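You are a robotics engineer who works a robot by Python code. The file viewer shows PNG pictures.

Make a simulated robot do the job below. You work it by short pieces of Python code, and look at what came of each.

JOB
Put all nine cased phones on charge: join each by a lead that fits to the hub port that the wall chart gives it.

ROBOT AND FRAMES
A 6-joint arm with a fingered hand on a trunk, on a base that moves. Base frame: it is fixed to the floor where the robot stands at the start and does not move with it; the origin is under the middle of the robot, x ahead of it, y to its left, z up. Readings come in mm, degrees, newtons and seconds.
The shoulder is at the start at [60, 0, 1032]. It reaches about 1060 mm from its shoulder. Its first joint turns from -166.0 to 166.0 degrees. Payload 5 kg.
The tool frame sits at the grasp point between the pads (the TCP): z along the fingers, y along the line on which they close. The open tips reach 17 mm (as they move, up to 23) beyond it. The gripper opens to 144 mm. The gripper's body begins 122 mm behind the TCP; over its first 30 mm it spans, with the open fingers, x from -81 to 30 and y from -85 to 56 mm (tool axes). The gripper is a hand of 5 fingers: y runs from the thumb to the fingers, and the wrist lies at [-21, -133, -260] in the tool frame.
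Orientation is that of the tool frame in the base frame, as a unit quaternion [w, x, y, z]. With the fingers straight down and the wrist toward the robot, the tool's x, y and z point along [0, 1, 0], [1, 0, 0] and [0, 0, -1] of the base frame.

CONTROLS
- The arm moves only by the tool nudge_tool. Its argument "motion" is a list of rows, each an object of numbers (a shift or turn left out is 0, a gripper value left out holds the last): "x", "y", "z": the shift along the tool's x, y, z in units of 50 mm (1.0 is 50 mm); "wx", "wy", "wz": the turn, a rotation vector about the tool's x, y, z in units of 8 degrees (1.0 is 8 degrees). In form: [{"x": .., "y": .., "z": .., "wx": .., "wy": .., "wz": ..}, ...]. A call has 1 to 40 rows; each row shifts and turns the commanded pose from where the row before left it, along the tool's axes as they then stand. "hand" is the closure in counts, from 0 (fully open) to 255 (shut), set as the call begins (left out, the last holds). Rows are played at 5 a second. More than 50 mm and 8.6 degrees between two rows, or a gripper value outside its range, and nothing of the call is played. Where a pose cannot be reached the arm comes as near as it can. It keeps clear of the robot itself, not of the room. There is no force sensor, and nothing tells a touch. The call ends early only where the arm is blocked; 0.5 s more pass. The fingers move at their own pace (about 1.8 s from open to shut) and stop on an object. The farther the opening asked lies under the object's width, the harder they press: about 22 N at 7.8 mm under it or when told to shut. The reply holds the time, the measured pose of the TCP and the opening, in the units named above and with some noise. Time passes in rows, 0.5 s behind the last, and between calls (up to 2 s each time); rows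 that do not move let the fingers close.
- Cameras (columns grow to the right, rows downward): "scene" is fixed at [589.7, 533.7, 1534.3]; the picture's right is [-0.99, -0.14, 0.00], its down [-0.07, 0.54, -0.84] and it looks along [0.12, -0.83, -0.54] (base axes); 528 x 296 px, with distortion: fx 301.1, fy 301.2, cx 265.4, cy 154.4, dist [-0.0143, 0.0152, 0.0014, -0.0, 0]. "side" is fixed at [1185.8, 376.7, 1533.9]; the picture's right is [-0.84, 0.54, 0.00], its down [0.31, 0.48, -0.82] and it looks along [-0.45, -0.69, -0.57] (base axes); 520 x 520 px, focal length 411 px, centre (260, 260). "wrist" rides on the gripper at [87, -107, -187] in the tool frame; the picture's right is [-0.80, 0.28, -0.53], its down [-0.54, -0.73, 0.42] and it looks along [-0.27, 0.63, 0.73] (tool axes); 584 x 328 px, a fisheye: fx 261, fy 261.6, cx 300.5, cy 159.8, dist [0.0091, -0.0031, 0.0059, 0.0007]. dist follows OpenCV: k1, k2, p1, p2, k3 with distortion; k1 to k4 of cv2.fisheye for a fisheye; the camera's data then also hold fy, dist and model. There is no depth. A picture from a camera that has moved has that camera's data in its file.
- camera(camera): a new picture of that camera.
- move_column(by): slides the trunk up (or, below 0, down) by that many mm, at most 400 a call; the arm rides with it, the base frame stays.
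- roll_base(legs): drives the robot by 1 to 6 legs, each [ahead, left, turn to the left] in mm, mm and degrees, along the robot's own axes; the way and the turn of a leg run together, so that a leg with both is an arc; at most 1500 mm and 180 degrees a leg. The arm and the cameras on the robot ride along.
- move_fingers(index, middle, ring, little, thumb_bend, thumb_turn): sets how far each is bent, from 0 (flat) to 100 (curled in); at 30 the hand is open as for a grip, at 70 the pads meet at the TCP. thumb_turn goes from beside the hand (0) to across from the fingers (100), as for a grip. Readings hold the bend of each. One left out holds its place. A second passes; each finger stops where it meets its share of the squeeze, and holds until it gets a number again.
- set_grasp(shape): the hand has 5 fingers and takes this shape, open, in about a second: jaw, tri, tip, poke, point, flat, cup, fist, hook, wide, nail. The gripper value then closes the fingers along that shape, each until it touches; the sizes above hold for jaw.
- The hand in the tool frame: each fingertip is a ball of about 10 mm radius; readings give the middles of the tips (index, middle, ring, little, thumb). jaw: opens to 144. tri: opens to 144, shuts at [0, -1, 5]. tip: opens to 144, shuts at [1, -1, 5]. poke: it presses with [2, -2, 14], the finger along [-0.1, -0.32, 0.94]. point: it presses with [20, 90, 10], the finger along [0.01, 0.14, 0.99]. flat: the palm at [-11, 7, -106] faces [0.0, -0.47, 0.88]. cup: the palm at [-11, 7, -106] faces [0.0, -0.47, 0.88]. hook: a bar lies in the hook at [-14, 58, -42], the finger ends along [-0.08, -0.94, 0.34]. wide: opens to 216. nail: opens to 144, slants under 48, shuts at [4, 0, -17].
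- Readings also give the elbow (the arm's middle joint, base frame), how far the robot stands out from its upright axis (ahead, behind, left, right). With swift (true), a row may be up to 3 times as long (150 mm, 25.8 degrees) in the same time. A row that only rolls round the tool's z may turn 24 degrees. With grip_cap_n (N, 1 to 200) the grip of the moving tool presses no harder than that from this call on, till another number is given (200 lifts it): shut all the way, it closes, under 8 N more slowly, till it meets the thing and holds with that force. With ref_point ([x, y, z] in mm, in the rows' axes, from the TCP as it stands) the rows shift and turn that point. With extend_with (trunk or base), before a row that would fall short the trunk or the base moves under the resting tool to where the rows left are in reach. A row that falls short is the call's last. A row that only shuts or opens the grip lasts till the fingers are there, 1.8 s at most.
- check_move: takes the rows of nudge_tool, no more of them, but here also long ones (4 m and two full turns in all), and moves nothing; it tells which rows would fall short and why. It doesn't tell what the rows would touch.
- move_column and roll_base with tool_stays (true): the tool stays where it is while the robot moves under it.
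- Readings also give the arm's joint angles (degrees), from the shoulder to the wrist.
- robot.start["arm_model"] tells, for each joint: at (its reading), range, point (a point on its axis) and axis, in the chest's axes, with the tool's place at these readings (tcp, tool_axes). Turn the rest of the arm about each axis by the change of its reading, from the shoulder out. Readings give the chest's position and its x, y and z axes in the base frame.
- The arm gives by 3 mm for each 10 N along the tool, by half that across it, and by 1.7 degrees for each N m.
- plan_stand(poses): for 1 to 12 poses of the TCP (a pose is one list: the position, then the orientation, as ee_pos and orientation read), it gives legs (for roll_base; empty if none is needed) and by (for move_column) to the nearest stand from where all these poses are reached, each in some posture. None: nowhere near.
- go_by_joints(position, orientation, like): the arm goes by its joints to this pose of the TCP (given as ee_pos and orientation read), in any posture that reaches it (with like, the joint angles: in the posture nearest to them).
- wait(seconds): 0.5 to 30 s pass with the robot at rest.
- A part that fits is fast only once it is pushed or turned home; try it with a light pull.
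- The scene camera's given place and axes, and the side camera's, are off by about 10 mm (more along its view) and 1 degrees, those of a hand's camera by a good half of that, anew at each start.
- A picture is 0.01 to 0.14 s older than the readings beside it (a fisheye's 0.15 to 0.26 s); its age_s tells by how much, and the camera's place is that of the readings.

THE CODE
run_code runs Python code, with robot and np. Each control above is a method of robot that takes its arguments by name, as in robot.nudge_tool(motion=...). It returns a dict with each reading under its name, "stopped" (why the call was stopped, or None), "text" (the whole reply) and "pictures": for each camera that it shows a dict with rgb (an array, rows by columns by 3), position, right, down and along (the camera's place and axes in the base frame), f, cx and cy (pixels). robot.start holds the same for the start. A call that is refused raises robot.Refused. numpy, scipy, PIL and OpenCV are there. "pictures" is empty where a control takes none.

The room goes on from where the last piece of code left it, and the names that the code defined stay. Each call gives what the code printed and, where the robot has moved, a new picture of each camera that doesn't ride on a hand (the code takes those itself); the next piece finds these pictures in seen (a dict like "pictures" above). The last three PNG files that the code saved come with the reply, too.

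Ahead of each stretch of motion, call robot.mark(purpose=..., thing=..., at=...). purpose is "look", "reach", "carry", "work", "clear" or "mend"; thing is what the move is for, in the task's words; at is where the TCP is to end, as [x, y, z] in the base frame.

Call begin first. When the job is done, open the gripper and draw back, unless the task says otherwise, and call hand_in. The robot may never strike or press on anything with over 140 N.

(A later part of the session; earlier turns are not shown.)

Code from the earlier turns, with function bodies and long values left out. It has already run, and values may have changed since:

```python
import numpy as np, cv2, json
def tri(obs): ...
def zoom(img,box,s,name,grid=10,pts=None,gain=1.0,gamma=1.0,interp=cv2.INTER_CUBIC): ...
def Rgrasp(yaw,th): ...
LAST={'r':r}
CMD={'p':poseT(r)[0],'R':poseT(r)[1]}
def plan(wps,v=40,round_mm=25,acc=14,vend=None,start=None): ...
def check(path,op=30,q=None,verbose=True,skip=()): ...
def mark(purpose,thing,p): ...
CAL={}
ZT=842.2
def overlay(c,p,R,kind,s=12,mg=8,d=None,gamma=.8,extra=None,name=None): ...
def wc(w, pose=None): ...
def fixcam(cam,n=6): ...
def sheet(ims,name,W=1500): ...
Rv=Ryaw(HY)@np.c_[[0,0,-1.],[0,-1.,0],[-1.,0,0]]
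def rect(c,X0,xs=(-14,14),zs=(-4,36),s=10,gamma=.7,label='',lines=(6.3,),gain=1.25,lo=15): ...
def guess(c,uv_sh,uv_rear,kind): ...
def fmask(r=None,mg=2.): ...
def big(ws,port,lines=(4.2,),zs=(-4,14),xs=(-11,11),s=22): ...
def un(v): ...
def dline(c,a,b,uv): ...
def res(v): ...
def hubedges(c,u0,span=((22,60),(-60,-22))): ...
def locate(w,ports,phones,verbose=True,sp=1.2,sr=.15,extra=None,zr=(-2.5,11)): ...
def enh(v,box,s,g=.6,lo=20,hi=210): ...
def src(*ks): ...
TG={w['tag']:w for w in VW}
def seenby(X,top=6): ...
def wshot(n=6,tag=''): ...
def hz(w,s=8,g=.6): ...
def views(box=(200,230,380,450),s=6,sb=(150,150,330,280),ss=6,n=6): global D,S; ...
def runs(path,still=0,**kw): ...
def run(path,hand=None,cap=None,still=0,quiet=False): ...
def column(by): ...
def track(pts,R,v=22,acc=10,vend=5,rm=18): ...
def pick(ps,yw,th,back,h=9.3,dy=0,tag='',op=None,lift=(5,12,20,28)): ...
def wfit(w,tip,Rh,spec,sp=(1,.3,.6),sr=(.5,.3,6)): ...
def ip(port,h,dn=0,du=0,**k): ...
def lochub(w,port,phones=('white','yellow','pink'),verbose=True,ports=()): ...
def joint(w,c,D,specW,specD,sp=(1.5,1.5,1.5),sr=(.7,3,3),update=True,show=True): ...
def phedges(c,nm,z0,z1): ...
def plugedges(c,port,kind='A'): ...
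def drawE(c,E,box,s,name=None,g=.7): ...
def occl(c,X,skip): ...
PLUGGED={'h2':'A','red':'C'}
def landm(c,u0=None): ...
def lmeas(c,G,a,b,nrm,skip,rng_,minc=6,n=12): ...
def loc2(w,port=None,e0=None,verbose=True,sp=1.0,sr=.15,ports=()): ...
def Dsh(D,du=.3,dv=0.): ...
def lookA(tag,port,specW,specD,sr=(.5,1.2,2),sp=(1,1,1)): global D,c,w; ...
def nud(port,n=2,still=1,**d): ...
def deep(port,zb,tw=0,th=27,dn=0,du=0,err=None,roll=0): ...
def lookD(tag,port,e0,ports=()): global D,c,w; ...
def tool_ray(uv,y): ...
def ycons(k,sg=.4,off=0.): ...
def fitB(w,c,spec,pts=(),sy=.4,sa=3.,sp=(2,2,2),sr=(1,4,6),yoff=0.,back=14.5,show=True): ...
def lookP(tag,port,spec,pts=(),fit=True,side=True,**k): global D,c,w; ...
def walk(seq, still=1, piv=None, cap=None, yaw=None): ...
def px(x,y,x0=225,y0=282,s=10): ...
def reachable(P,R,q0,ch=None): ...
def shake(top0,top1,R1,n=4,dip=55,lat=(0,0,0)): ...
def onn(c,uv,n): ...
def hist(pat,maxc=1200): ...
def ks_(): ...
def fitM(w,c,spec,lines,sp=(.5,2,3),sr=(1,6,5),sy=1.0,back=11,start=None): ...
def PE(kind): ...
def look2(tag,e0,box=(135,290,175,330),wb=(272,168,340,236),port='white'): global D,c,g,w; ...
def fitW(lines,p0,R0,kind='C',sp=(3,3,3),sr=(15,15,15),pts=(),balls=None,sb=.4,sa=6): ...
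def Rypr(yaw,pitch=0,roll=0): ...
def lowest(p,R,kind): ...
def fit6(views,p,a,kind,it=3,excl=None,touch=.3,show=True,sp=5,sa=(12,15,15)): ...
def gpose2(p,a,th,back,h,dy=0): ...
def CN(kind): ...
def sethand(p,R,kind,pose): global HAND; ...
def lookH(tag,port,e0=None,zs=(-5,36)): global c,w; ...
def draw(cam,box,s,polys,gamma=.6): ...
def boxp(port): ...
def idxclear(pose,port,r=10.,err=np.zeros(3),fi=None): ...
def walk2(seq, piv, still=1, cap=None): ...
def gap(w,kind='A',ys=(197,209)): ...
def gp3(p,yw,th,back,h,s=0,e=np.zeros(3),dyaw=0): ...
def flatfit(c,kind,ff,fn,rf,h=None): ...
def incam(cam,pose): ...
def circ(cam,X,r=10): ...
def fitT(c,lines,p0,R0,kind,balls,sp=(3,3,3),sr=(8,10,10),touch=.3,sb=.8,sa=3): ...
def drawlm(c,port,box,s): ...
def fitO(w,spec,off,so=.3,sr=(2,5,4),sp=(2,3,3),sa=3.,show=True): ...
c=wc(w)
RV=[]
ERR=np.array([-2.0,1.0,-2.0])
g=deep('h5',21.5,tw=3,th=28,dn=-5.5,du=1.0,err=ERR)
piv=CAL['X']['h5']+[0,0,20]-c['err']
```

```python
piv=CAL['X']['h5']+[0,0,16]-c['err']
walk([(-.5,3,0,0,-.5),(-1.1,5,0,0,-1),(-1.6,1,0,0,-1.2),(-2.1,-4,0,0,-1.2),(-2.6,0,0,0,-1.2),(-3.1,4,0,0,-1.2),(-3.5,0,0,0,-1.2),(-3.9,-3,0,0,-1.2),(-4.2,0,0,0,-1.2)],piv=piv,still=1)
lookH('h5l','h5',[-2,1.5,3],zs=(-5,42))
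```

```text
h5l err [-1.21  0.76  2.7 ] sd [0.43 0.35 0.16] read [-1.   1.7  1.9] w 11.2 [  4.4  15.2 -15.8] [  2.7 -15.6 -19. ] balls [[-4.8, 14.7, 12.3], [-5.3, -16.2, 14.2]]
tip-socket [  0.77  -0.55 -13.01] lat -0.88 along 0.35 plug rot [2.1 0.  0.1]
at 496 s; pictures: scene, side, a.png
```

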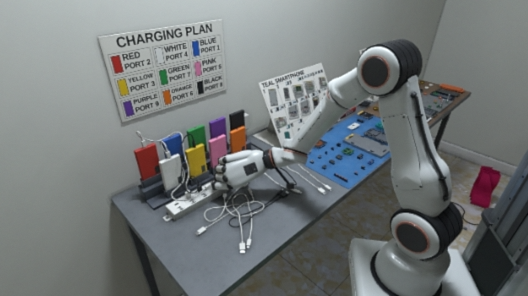

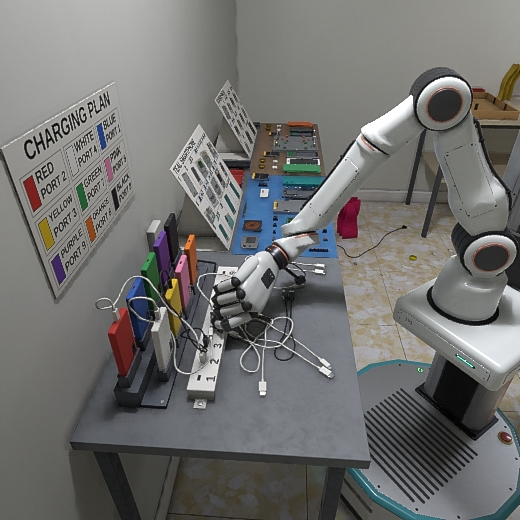

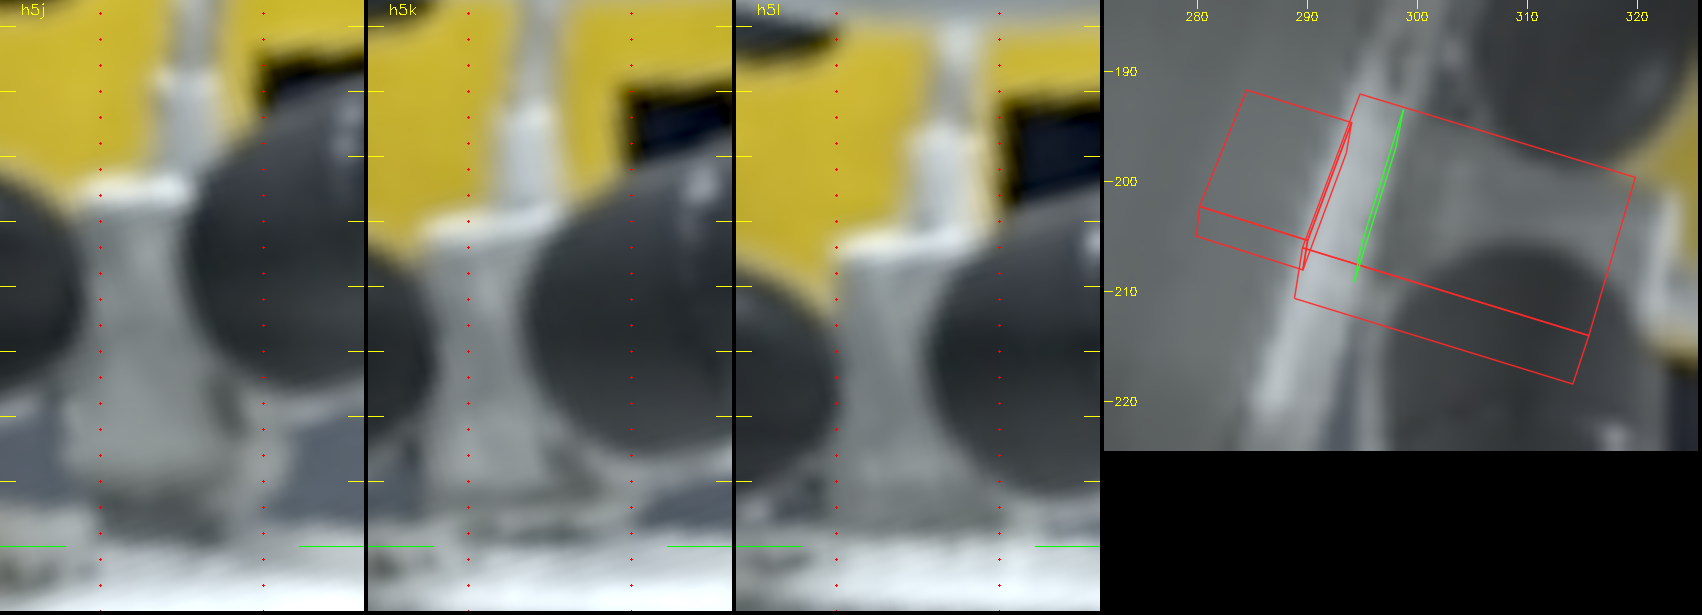

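```python
piv=CAL['X']['h5']+[0,0,14]-c['err']
walk([(-.4,3,0,-.2,.4),(-.8,4,0,-.4,.7),(-1.2,0,0,-.4,.7),(-1.5,-4,0,-.4,.7),(-1.8,0,0,-.4,.6)],piv=piv,still=1)
lookH('h5m','h5',[-1.5,1,3.5],zs=(-5,42))
PL=dict(PLUGGED); PLUGGED.pop('h4'); c4=loc2(TG['h4l'],'h4',e0=np.array([-2,.5,3.]),verbose=False); PLUGGED.update(PL)
sheet(RV[-2:]+[rect(c4,CAL['X']['h4'],zs=(-5,42),s=13,gain=1.6,label='h4l')],'a.png',1900)
```

```text
h5m err [-1.29  0.21  3.03] sd [0.46 0.35 0.18] read [-1.7  0.9  1.2] w 11.3 [  4.4  15.2 -15.8] [  2.7 -15.6 -19. ] balls [[-5.2, 14.8, 10.9], [-5.8, -16.2, 12.7]]
tip-socket [  0.22  -0.47 -14.44] lat -0.52 along -0.07 plug rot [2.2 0.2 0.1]
at 497 s; pictures: scene, side, a.png
```

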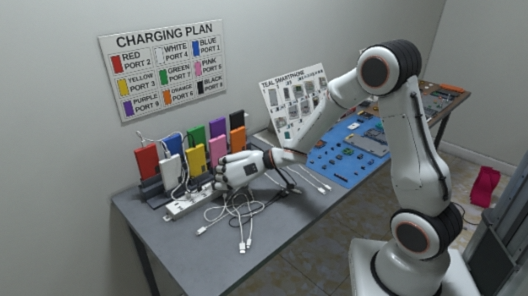

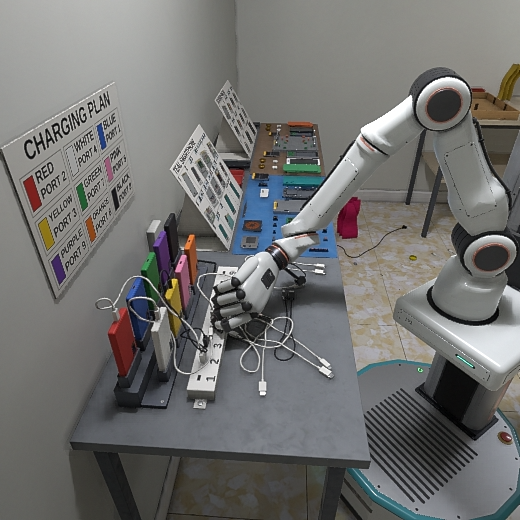

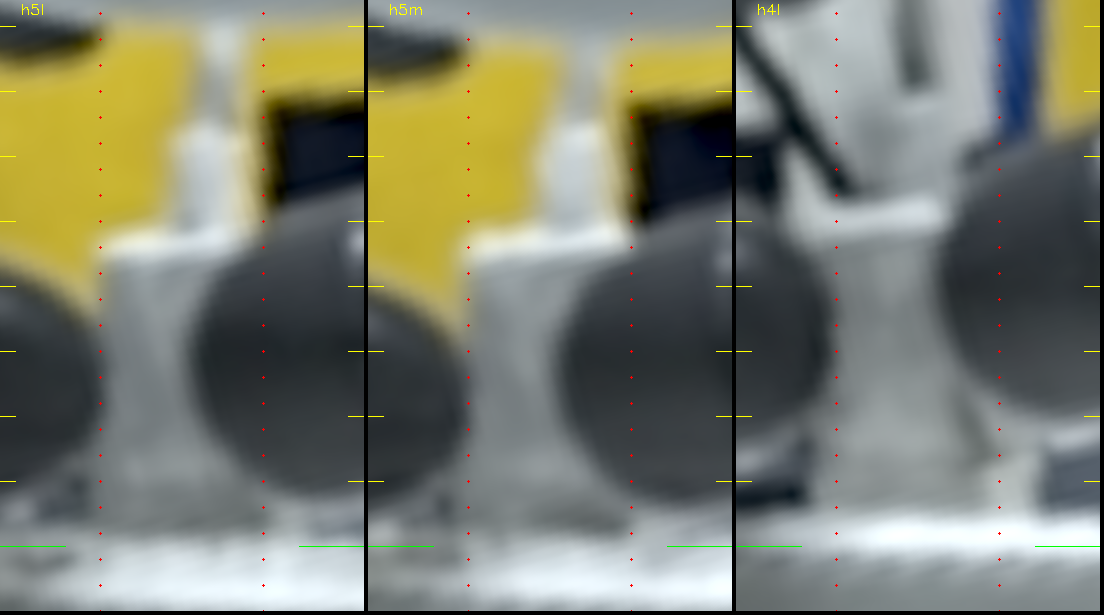

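```python
run([(CMD['p']+[0,0,2.5],CMD['R']),(CMD['p']+[0,0,5],CMD['R'])],quiet=True)
run([],hand=222,still=1,quiet=True)
g=deep('h5',17.5,tw=3,th=28,dn=-5,du=1.2,err=np.array([-1.8,.8,-2])); run(plan([g],v=10,acc=6),quiet=True)
run([],hand=255,cap=200,still=2,quiet=True)
sethand(CAL['X']['h5'],Rv,'A',(g[0]+ERR,g[1])); lookH('h5n','h5',zs=(-5,42))
piv=CAL['X']['h5']+[0,0,16]-c['err']
walk([(-1.8,0,0,0,0),(-3.3,-2,0,0,0),(-4.4,-4.5,0,0,0),(-5.2,0,0,0,0),(-5.9,3.5,0,0,0),(-6.4,0,0,0,0),(-6.8,-3,0,0,0),(-7,0,0,0,0)],piv=piv,still=1)
lookH('h5o','h5',[-2,1,3],zs=(-5,42))
```

```text
tip [24.59 -1.64 -0.03] rot [ 3.   8.  -0.2] pinch [  4.3  -1.6 -10.8]
h5n err [-2.35  1.   -2.04] sd [0.43 0.35 0.16] read [-0.5  0.7 -3.6] w 11.1 [  4.3  14.9 -17.3] [  3.  -16.4 -18.4] balls [[-6.8, 16.2, 17.1], [-5.7, -15.0, 18.7]]
tip-socket [-0.43  0.03 -9.  ] lat 0.25 along -0.35 plug rot [0.1 0.2 0. ]
h5o err [-0.66  0.46  2.48] sd [0.49 0.34 0.17] read [-1.  -0.7 -0.3] w 11.5 [  4.3  14.9 -17.3] [  2.2 -16.1 -18.3] balls [[-5.1, 15.7, 14.6], [-3.6, -15.3, 16.8]]
tip-socket [  1.28  -0.49 -11.49] lat -1.1 along 0.82 plug rot [0.1 0.2 0. ]
at 503 s; pictures: scene, side, a.png
```

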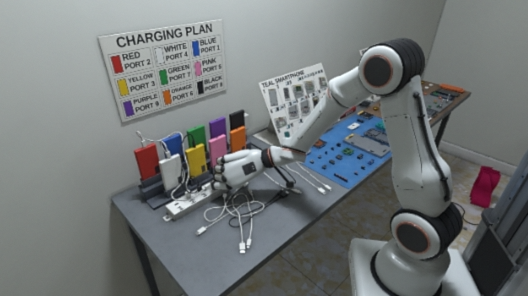

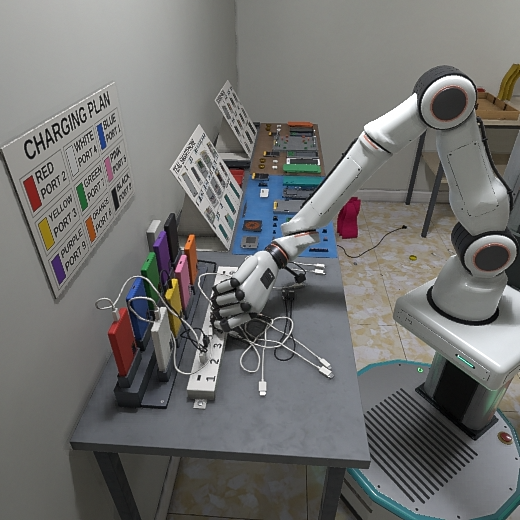

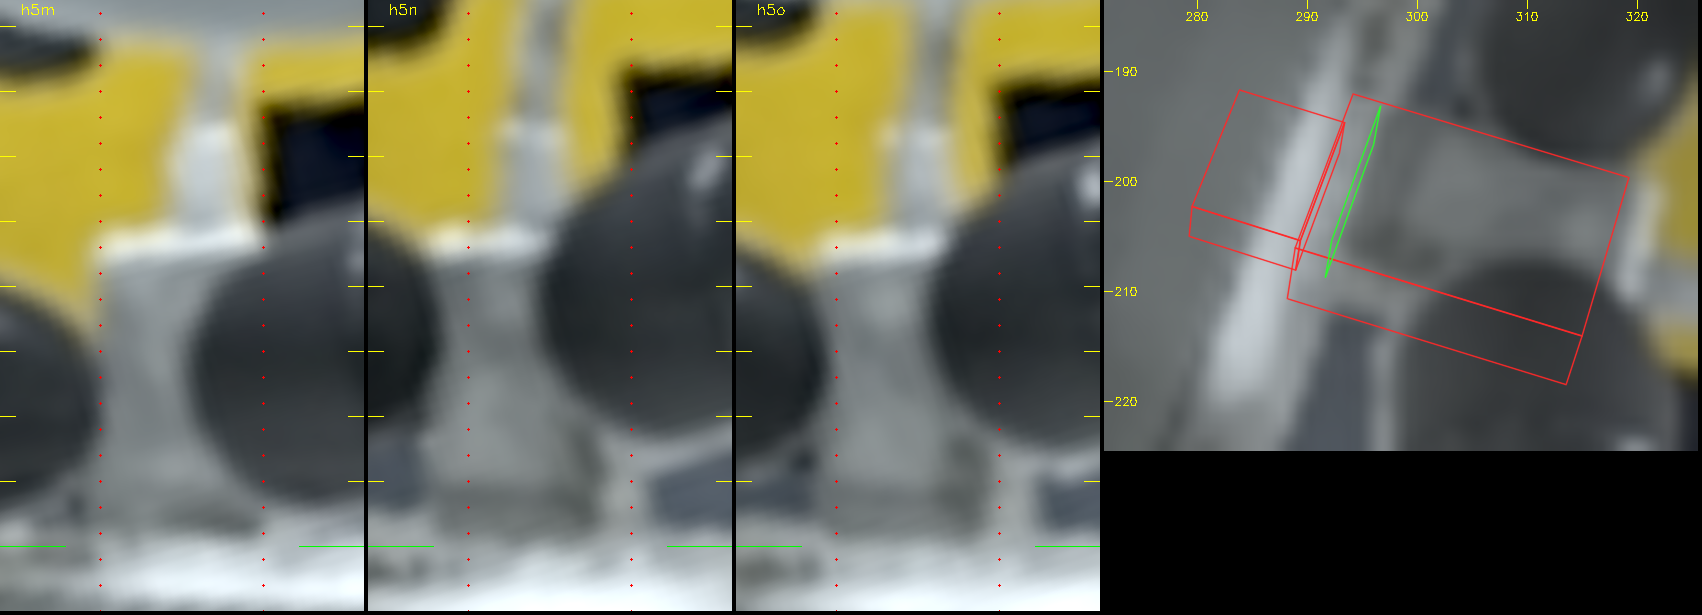

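```python
p0=CMD['p'].copy(); run([(p0+[0,0,z],CMD['R']) for z in(3,6,8,9.3)],still=1,quiet=True)
lookH('h5pull','h5',[-2,1,-3.5],zs=(-5,42)); PLUGGED['h5']='A'
D=fixcam('side',10); S=fixcam('scene',10)
sheet([enh(D,(90,220,350,420),5,g=.7,lo=10,hi=215)],'b.png',1700); sheet([enh(S,(130,120,345,260),7,g=.7,lo=10,hi=215)],'c.png',1700)
```

```text
h5pull err [-1.68  0.98 -4.58] sd [0.47 0.35 0.16] read [-0.9 -0.  -6.4] w 10.7 [  5.2  14.7 -17. ] [  4.8 -17.7 -18.2] balls [[-6.3, 16.0, 15.9], [-5.7, -16.4, 16.9]]
tip-socket [ 0.18 -0.04 -9.2 ] lat -0.13 along 0.13 plug rot [-0.1  0.4  0. ]
at 505 s; pictures: scene, side, a.png, b.png, c.png
```

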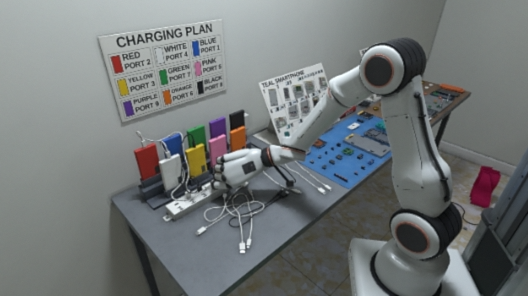

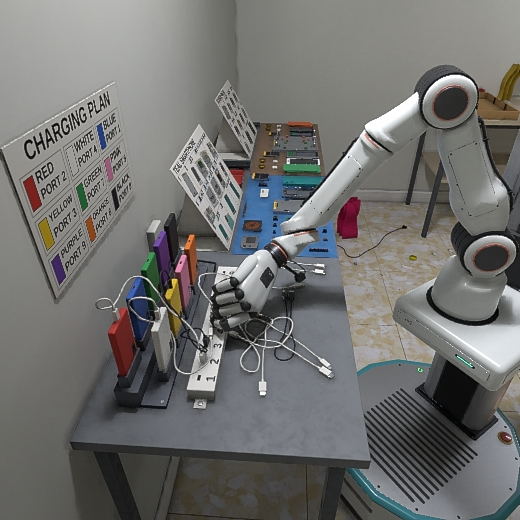

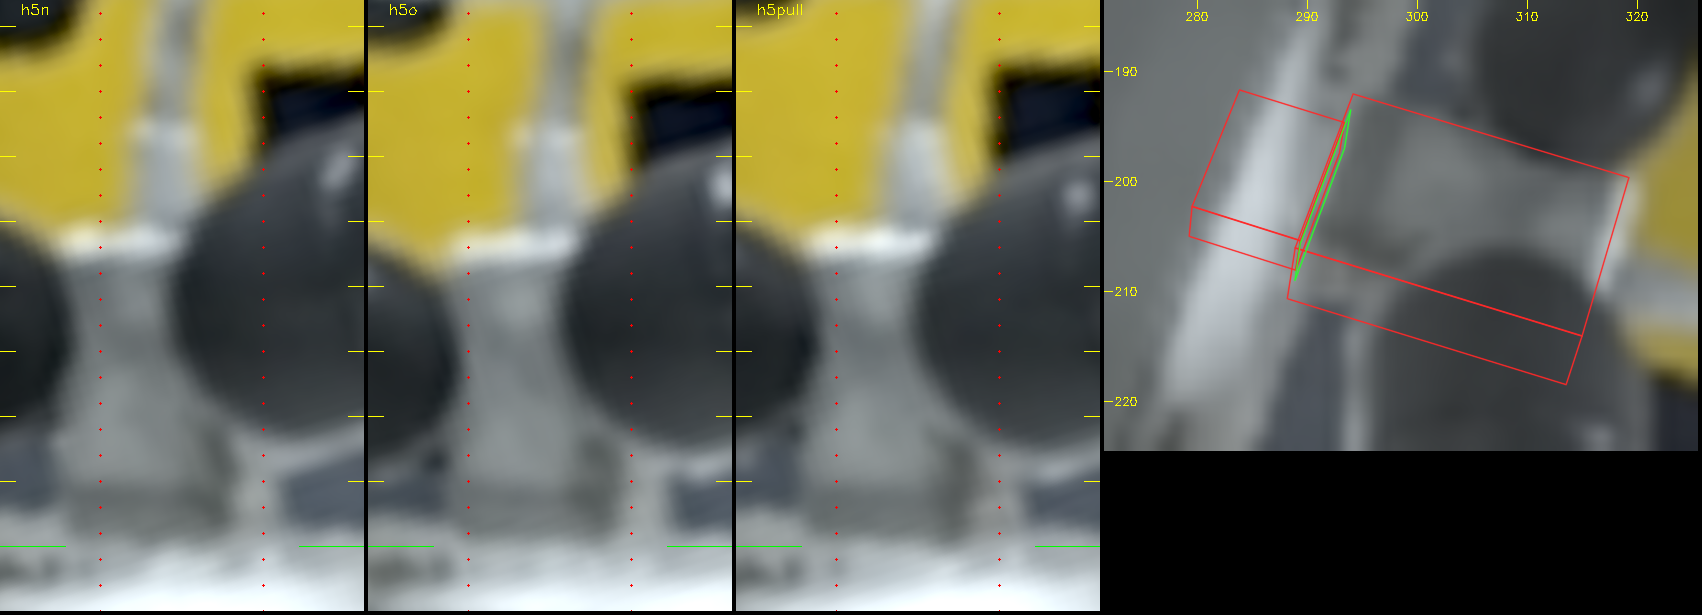

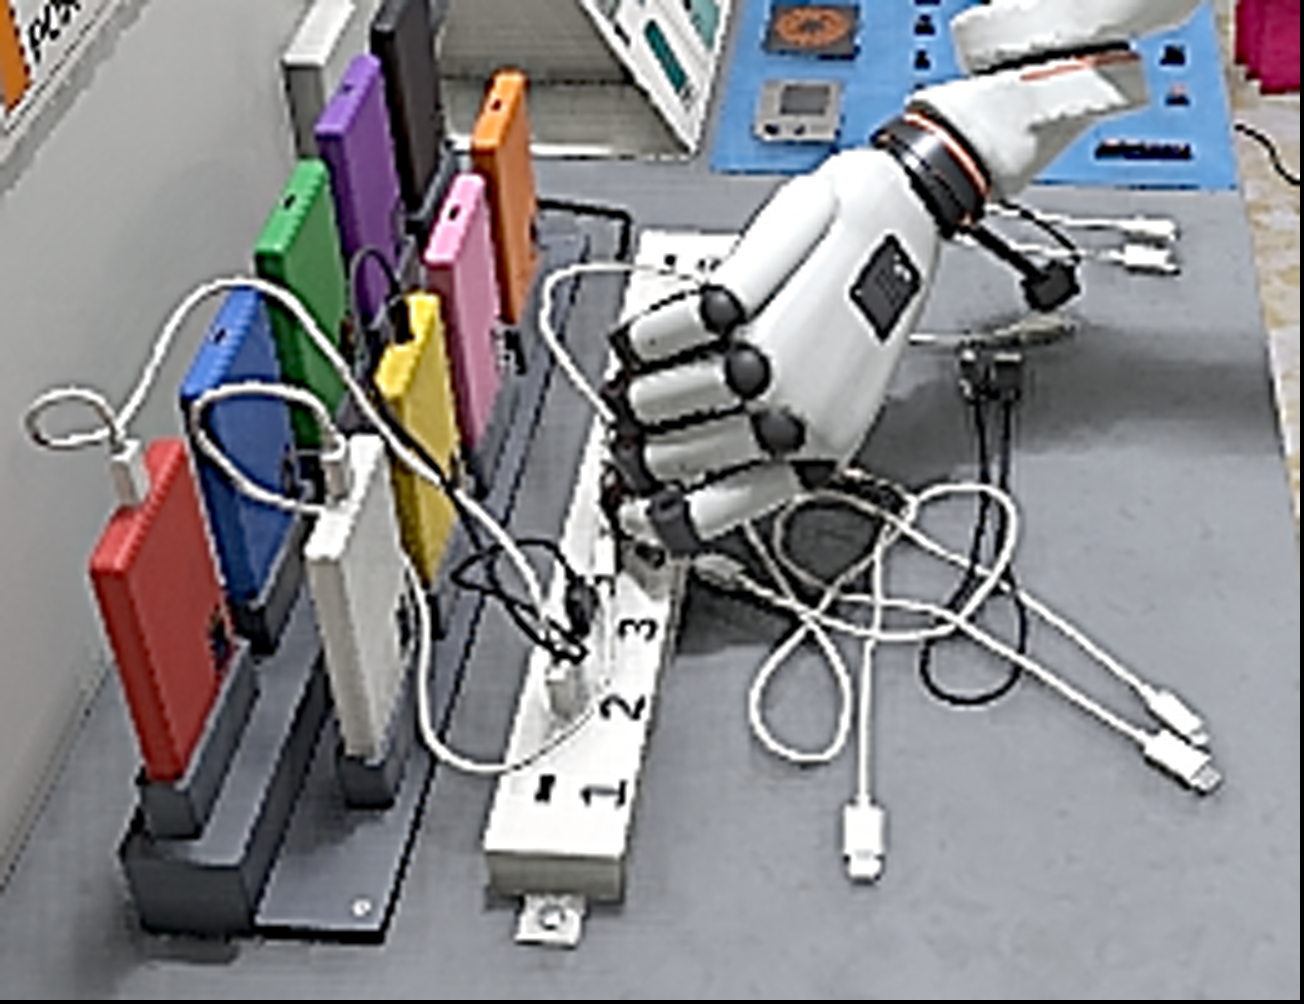

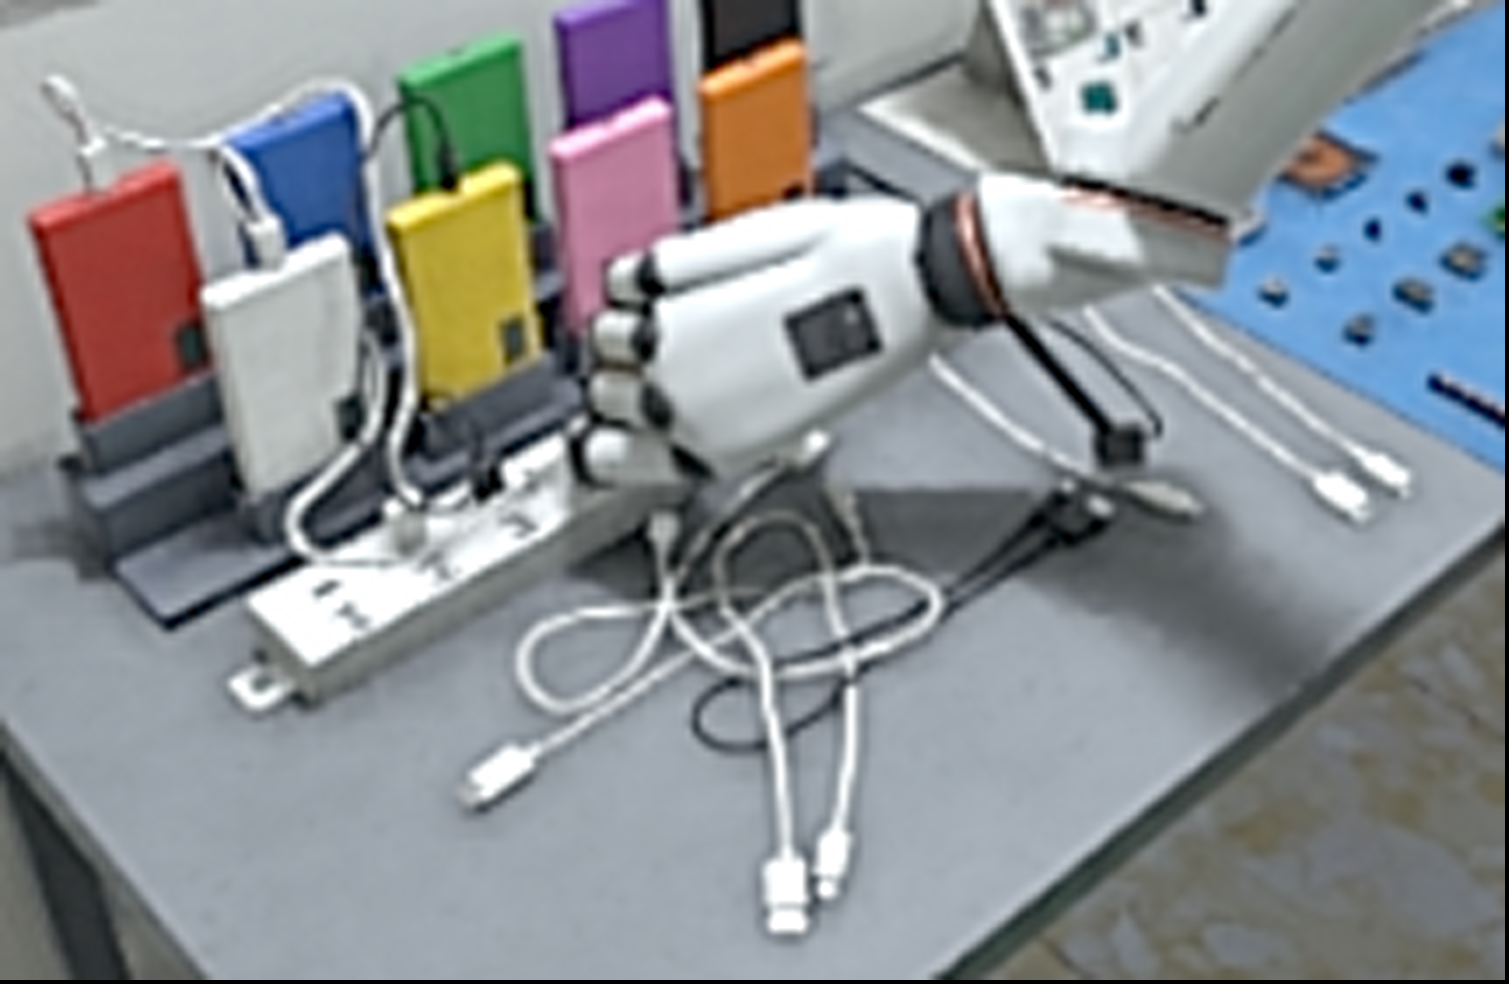

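```python
pC,yC=guess(S,(130+1192/7,120+510/7),(130+1138/7,120+488/7),'C'); print(pC,yC, tri([(S,(130+1165/7,120+498/7)),(D,(90+1040/5,220+330/5))]))
hist("'C7hover'|'C7down'|'C7shut'",maxc=900)
```

```text
[643.14 123.91 845.45] -167.61791648815455 (array([659.28, 125.91, 843.13]), [array([-0.07,  0.3 ]), array([-0.1 , -0.42])])
##### code254
mark('clear','round plug in the yellow phone',path[5][0]); run(path[:6],hand=212,quiet=True)
w=wshot(10,'ydone'); c=loc2(w,'yellow',verbose=False); im=rect(c,CAL['X']['yellow'],xs=(-20,20),zs=(-8,36),s=14,gain=1.5,lines=(2.65,))
mark('reach','phone plug of a white lead (for the white phone)',gpose(pc,yc,12,15,9)[0])
path=plan([(np.array([760,350,1050.]),Rgrasp(185,-40)),(g[0]+[35,-25,95],Rgrasp(148,5)),g],v=44,round_mm=20,acc=16,vend=6)
run(path,hand=224,still=1)
w=wshot(12,'C7hover'); c=wc(w); pp,yw=refit([c],pc,yc,'C',excl=fmask()); err=c['pose'][0]-CMD['p']; print(err)
pa,ya=refit([c],*PLG['A7'],'A',excl=fmask(),show=False)
sheet([enh(w,(230,130,400,278),7,g=.7),im],'b.png',1800)

##### code255
ps=pp-err*[1,1,0]
path=[gpose(ps,yw,12,b,h,dy=-2.5) for b,h in((3,21),(0,15),(0,11),(4,9.8),(9,9.4),(13,9.1),(15.5,8.8))]
run(path,still=1,quiet=True); w1=wshot(6,'C7down')
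run([],hand=255,cap=5,still=4); w2=wshot(8,'C7shut'); sheet([hz(w1),hz(w2)],'a.png',1700)

##### code397
pC,yC=guess(S,(130+1192/7,120+510/7),(130+1138/7,120+488/7),'C'); print(pC,yC, tri([(S,(130+1165/7,120+498/7)),(D,(90+1040/5,220+330/5))]))
hist("'C7hover'|'C7down'|'C7shut'",maxc=900)
at 505 s; pictures: none, as the robot has not moved
```

```python
pC=np.array([647.,124.5,ZT+3.25]); yC=190.
p0=CMD['p'].copy(); R0=CMD['R'].copy()
g=gp3(pC,yC,20,10,24,e=np.array([-1.5,0,-1.2]))
run([(p0-[0,0,2],R0)],hand=216,still=1,quiet=True)
wp=[(p0+[-22,-2,6],R0),(p0+[-60,-12,50],Rgrasp(188,-56)),(np.array([730,215,965.]),Rgrasp(191,-28)),(g[0]+[10,5,35],Rgrasp(190,12)),g]
path=plan(wp,v=36,acc=9,vend=5,round_mm=22); check(path,22)
mark('reach','phone plug of the lead for the pink phone',gp3(pC,yC,20,14,9.5)[0])
run(path,still=1)
w=wshot(14,'C8hover'); c=wc(w); e=c['pose'][0]-CMD['p']; print(e)
zoom(w['avg'],(255,165,355,265),10,'a.png',grid=5,gamma=.8); S=fixcam('scene',10); D=fixcam('side',10)
sheet([enh(S,(200,140,340,230),7),enh(D,(180,250,340,380),5)],'b.png',1900)
```

```text
rows 18 ikerr 0.0 qend [  55.   32.   96. -123. -105.   93.] qmin [  42.    2.   96. -123. -105.  -24.] qmax [ 56.  32. 130. -50. -57.  93.] dq [ 2.  5.  3. 13.  6. 15.]
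  clear {'table': (12.9, 0, 17), 'hub': (7.7, 14, 0), 'front': (66.5, 11, 0), 'rack': (57.8, 11, 0), 'sign': (24.8, 96, 17), 'plate': (49.7, 11, 0)}
t 509.5 at [655.42 125.79 846.8 ] err [-0.17  0.04 -3.53] rot [0.02 0.55 0.06] w 22.7 tips [3.8, 20.5, -16.4] [4.3, -22.3, -17.3] q [  55.   32.   96. -123. -105.   93.] cz 1032.0
[-1.1  -0.33 -3.41]
at 510 s; pictures: scene, side, a.png, b.png
```

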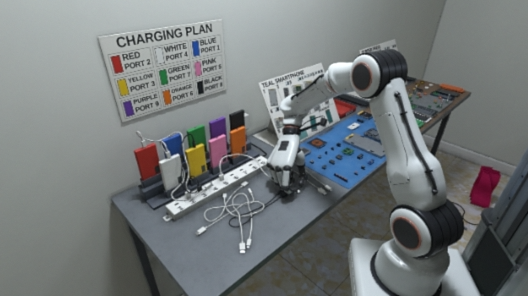

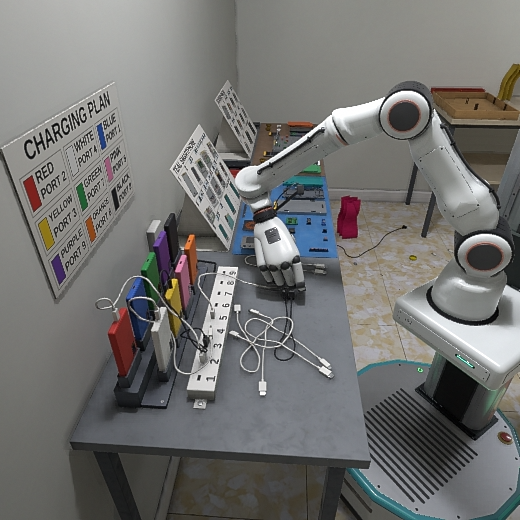

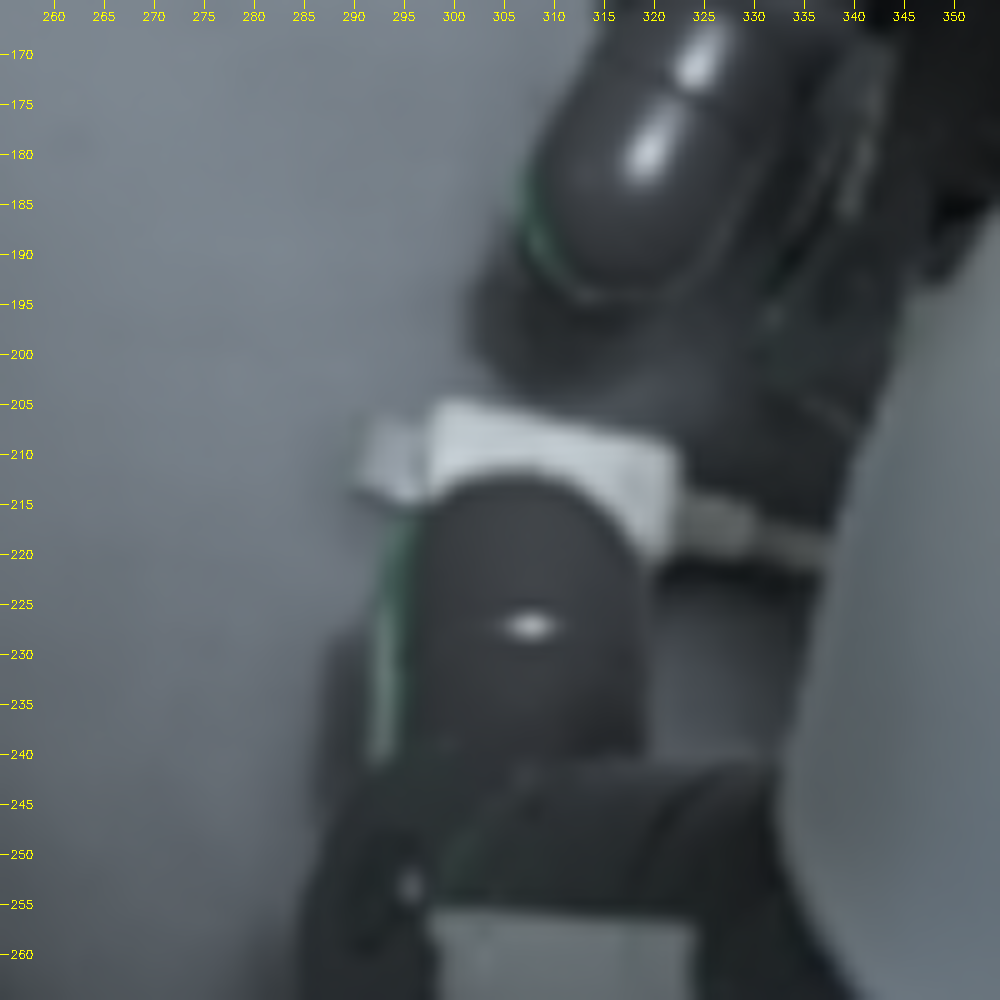

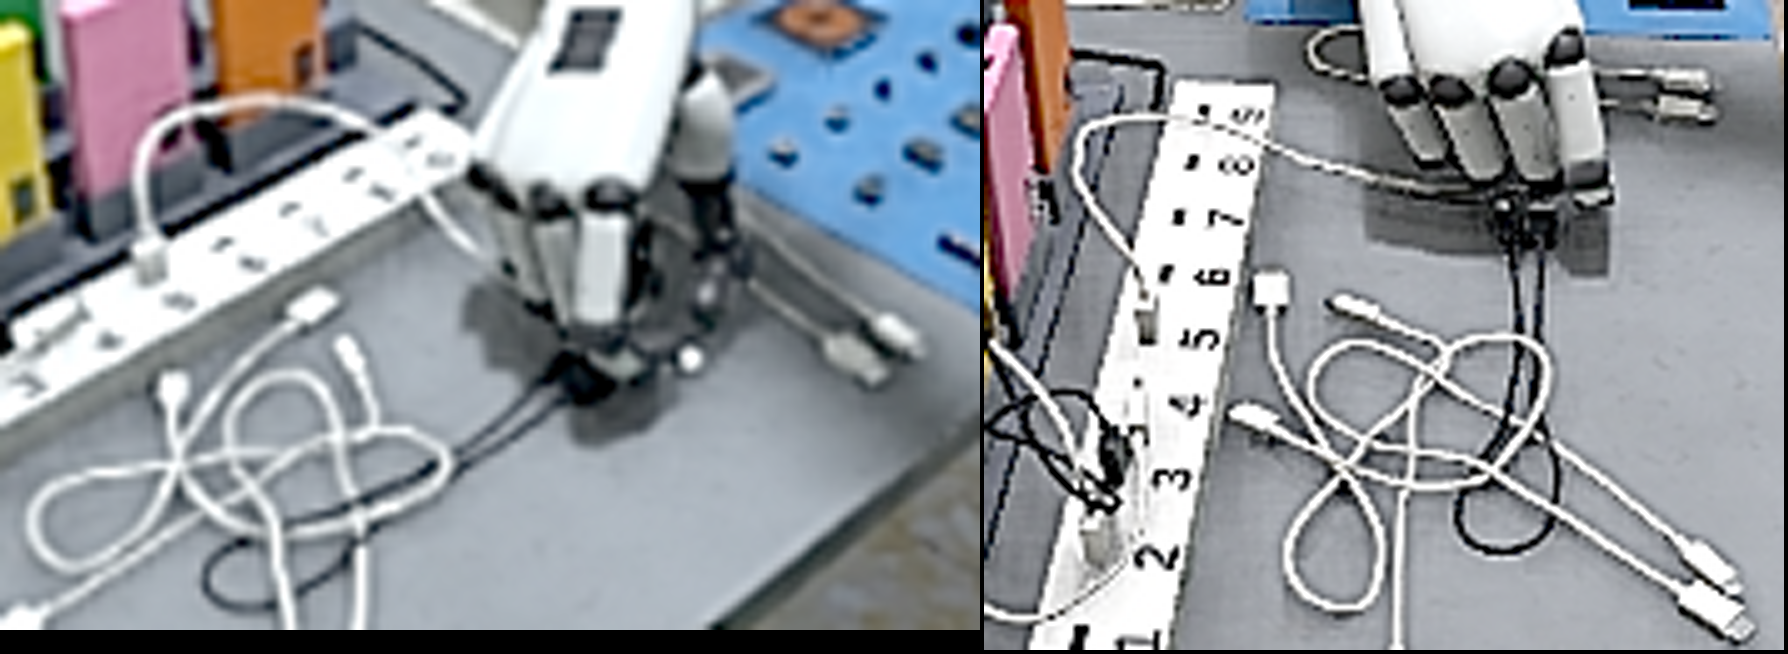

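```python
S=fixcam('scene',30); D=fixcam('side',30)
sheet([overlay(S,CAL['X']['h4'],Rv,'A',s=14,mg=16,gamma=1.3),overlay(Dsh(D),CAL['X']['h4'],Rv,'A',s=14,mg=14,gamma=1.3)],'b.png',1900)
p0,y0=flatfit(c,'C',(298.2,204.6),(296.8,215),(322.7,209.3)); print(y0)
pC,aC=fit6([c],p0,(y0,0,0),'C',excl=fmask(),touch=.05,show=True)
```

```text
flat [649.3 121.6 845.4] W 10.8 L 23.6
-159.24696314719066
fit6 [648.9 121.  846.5] h 4.3 ypr [-160.1    0.1   11.2] rms 11.0 low -0.0
at 510 s; pictures: b.png, a.png
```

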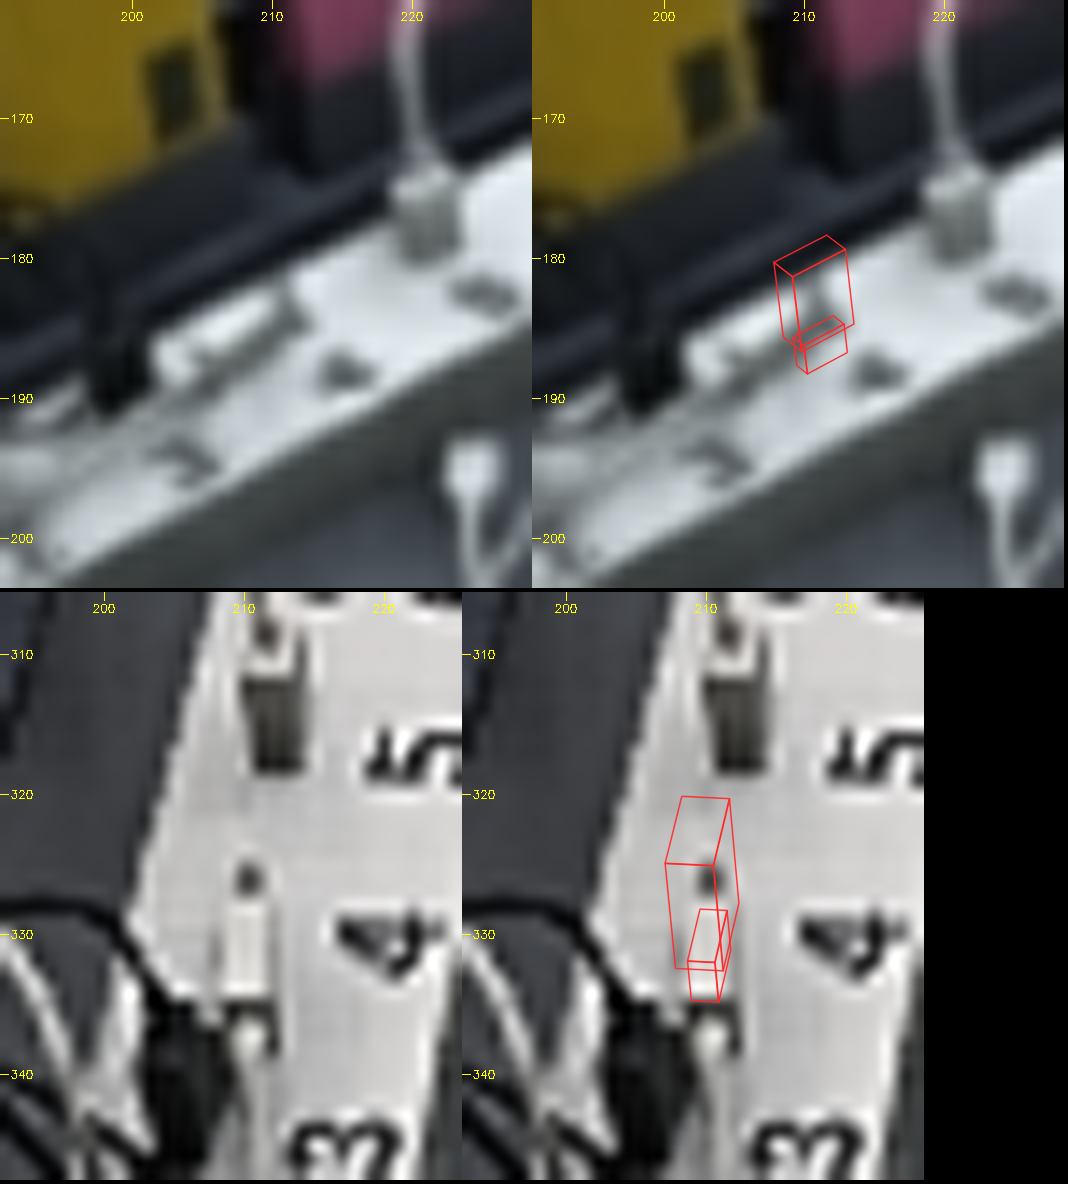

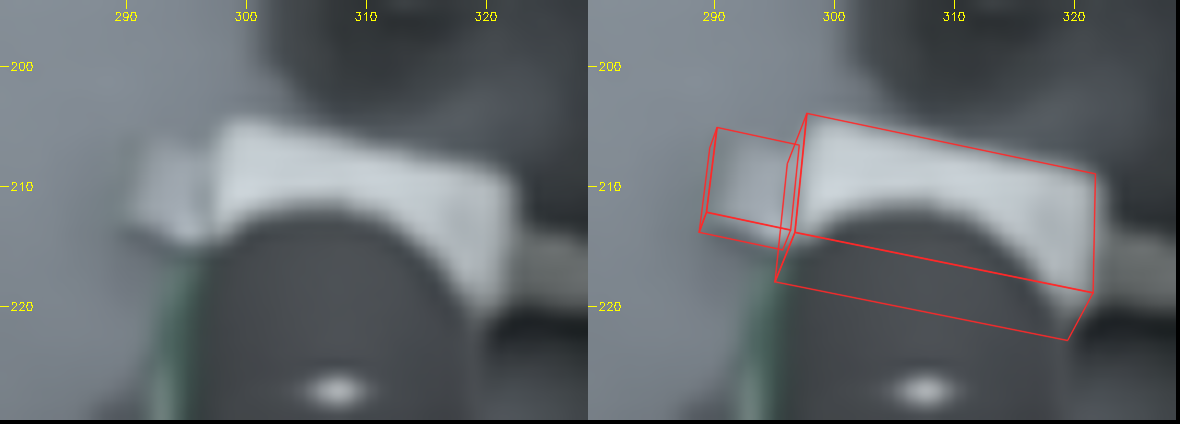

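```python
sheet([np.rot90(zoom(TG[t]['avg'],(280,120,360,215),4,None,gamma=.6,grid=0),1).copy() for t in ['h5hover','h5a','h5b','h5c','h5d','h5e','h5f','h5g','h5h','h5i','h5j','h5k']],'a.png',1600)
```

```text
at 510 s; pictures: a.png
```

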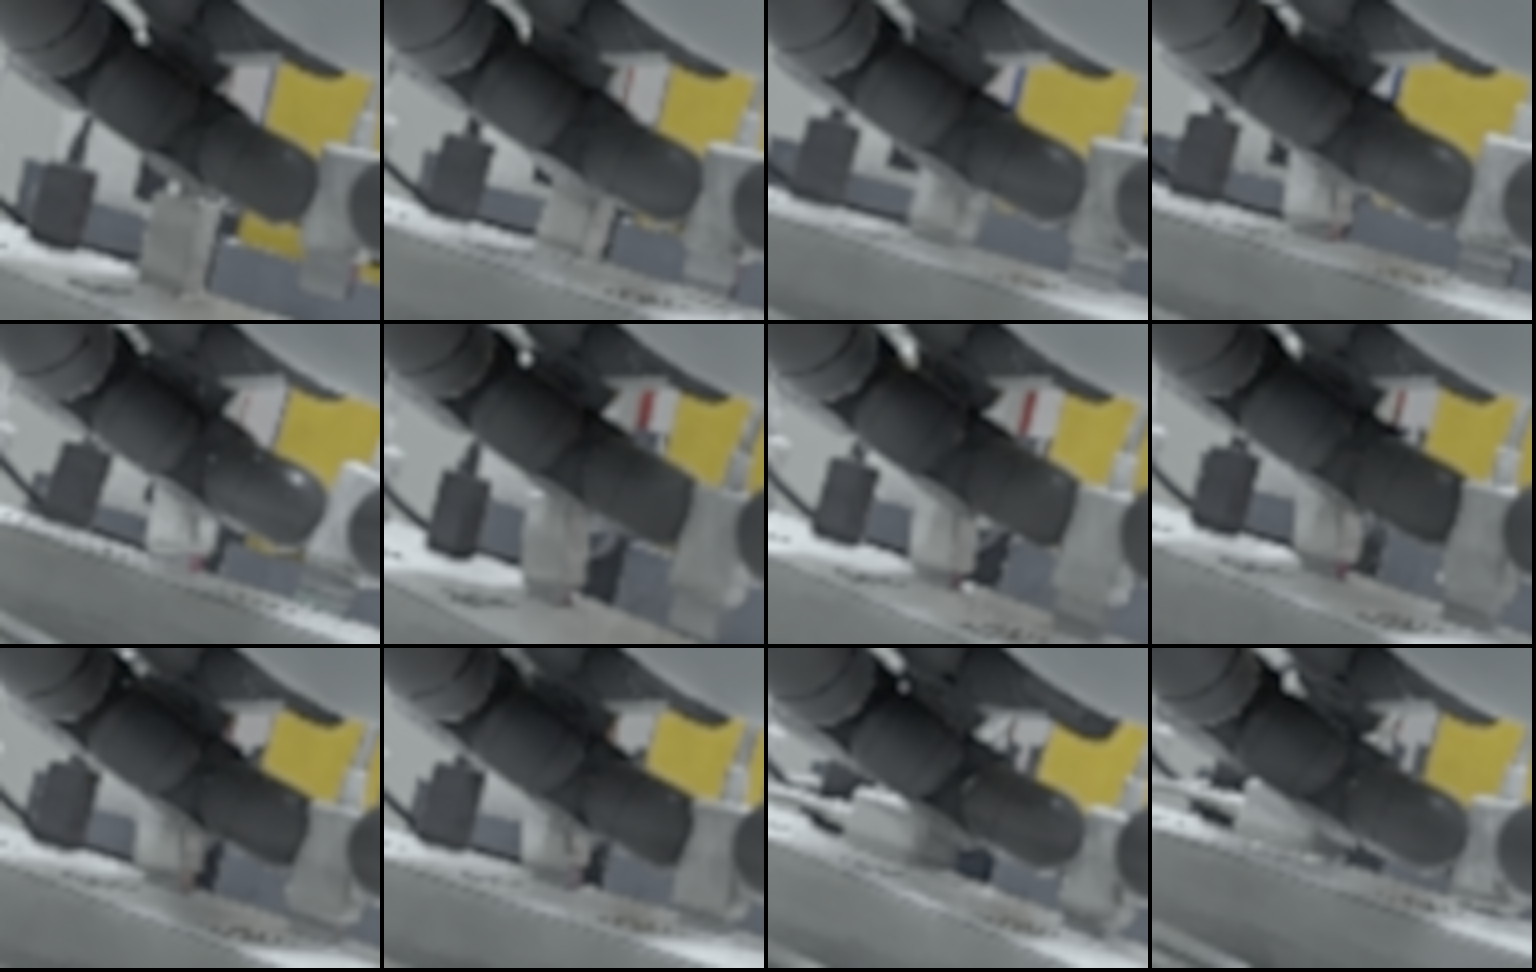

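```python
PLUGGED.pop('h4')
pC,yC=np.array([649.2,121.4,ZT+3.25]),200.
e=np.array([-1.3,-.3,-2.])
path=plan([gp3(pC,yC,20,14,17,s=1.2,e=e),gp3(pC,yC,20,14,9.8,s=1.2,e=e)],v=9,acc=6,vend=4,round_mm=3)
run(path,still=1,quiet=True); run([],hand=255,cap=6,still=4); w=wshot(8,'C8shut'); im0=hz(w,10)
print(w['r']['gripper_width']); assert w['r']['gripper_width']>3
g=gp3([768,150,0],183,2,14,17,e=e); p0=CMD['p']
wp=[(p0+[3,1,14],CMD['R']),((p0+g[0])/2+[0,0,28],Rgrasp(192,8)),(g[0]+[-4,0,12],Rgrasp(184,3)),g]
path=plan(wp,v=20,acc=6,vend=4,round_mm=12); check(path,10)
mark('carry','phone plug of the lead for the pink phone',g[0]); run(path,still=1)
w=wshot(10,'C8b'); S=fixcam('scene',10); D=fixcam('side',10)
sheet([im0,hz(w,10),enh(S,(200,120,320,210),7),enh(D,(170,240,290,340),6)],'a.png',1900)
```

```text
t 513.5 at [660.01 126.03 835.  ] err [-0.59 -0.63 -1.93] rot [-0.19  0.6   0.17] w 5.4 tips [5.2, 12.6, -14.2] [2.9, -16.4, -17.7] q [  52.   35.   93. -126. -108.   90.] cz 1032.0
5.4
rows 11 ikerr 0.0 qend [  53.   35.   88. -118.  -90.   83.] qmin [  52.   32.   88. -125. -109.   83.] qmax [  54.   35.   93. -118.  -90.   91.] dq [0. 1. 1. 1. 3. 1.]
  clear {'table': (5.2, 0, 0), 'hub': (6.2, 32, 10), 'front': (66.5, 66, 10), 'rack': (62.4, 43, 10), 'sign': (-3.5, 96, 9), 'plate': (59.4, 43, 10)}
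t 516.5 at [785.98 151.36 840.3 ] err [ 0.1   0.19 -3.8 ] rot [-0.12  0.61  0.03] w 4.3 tips [5.2, 12.6, -14.2] [2.9, -16.4, -17.7] q [  53.   36.   88. -118.  -90.   83.] cz 1032.0
at 521 s; pictures: scene, side, a.png
```

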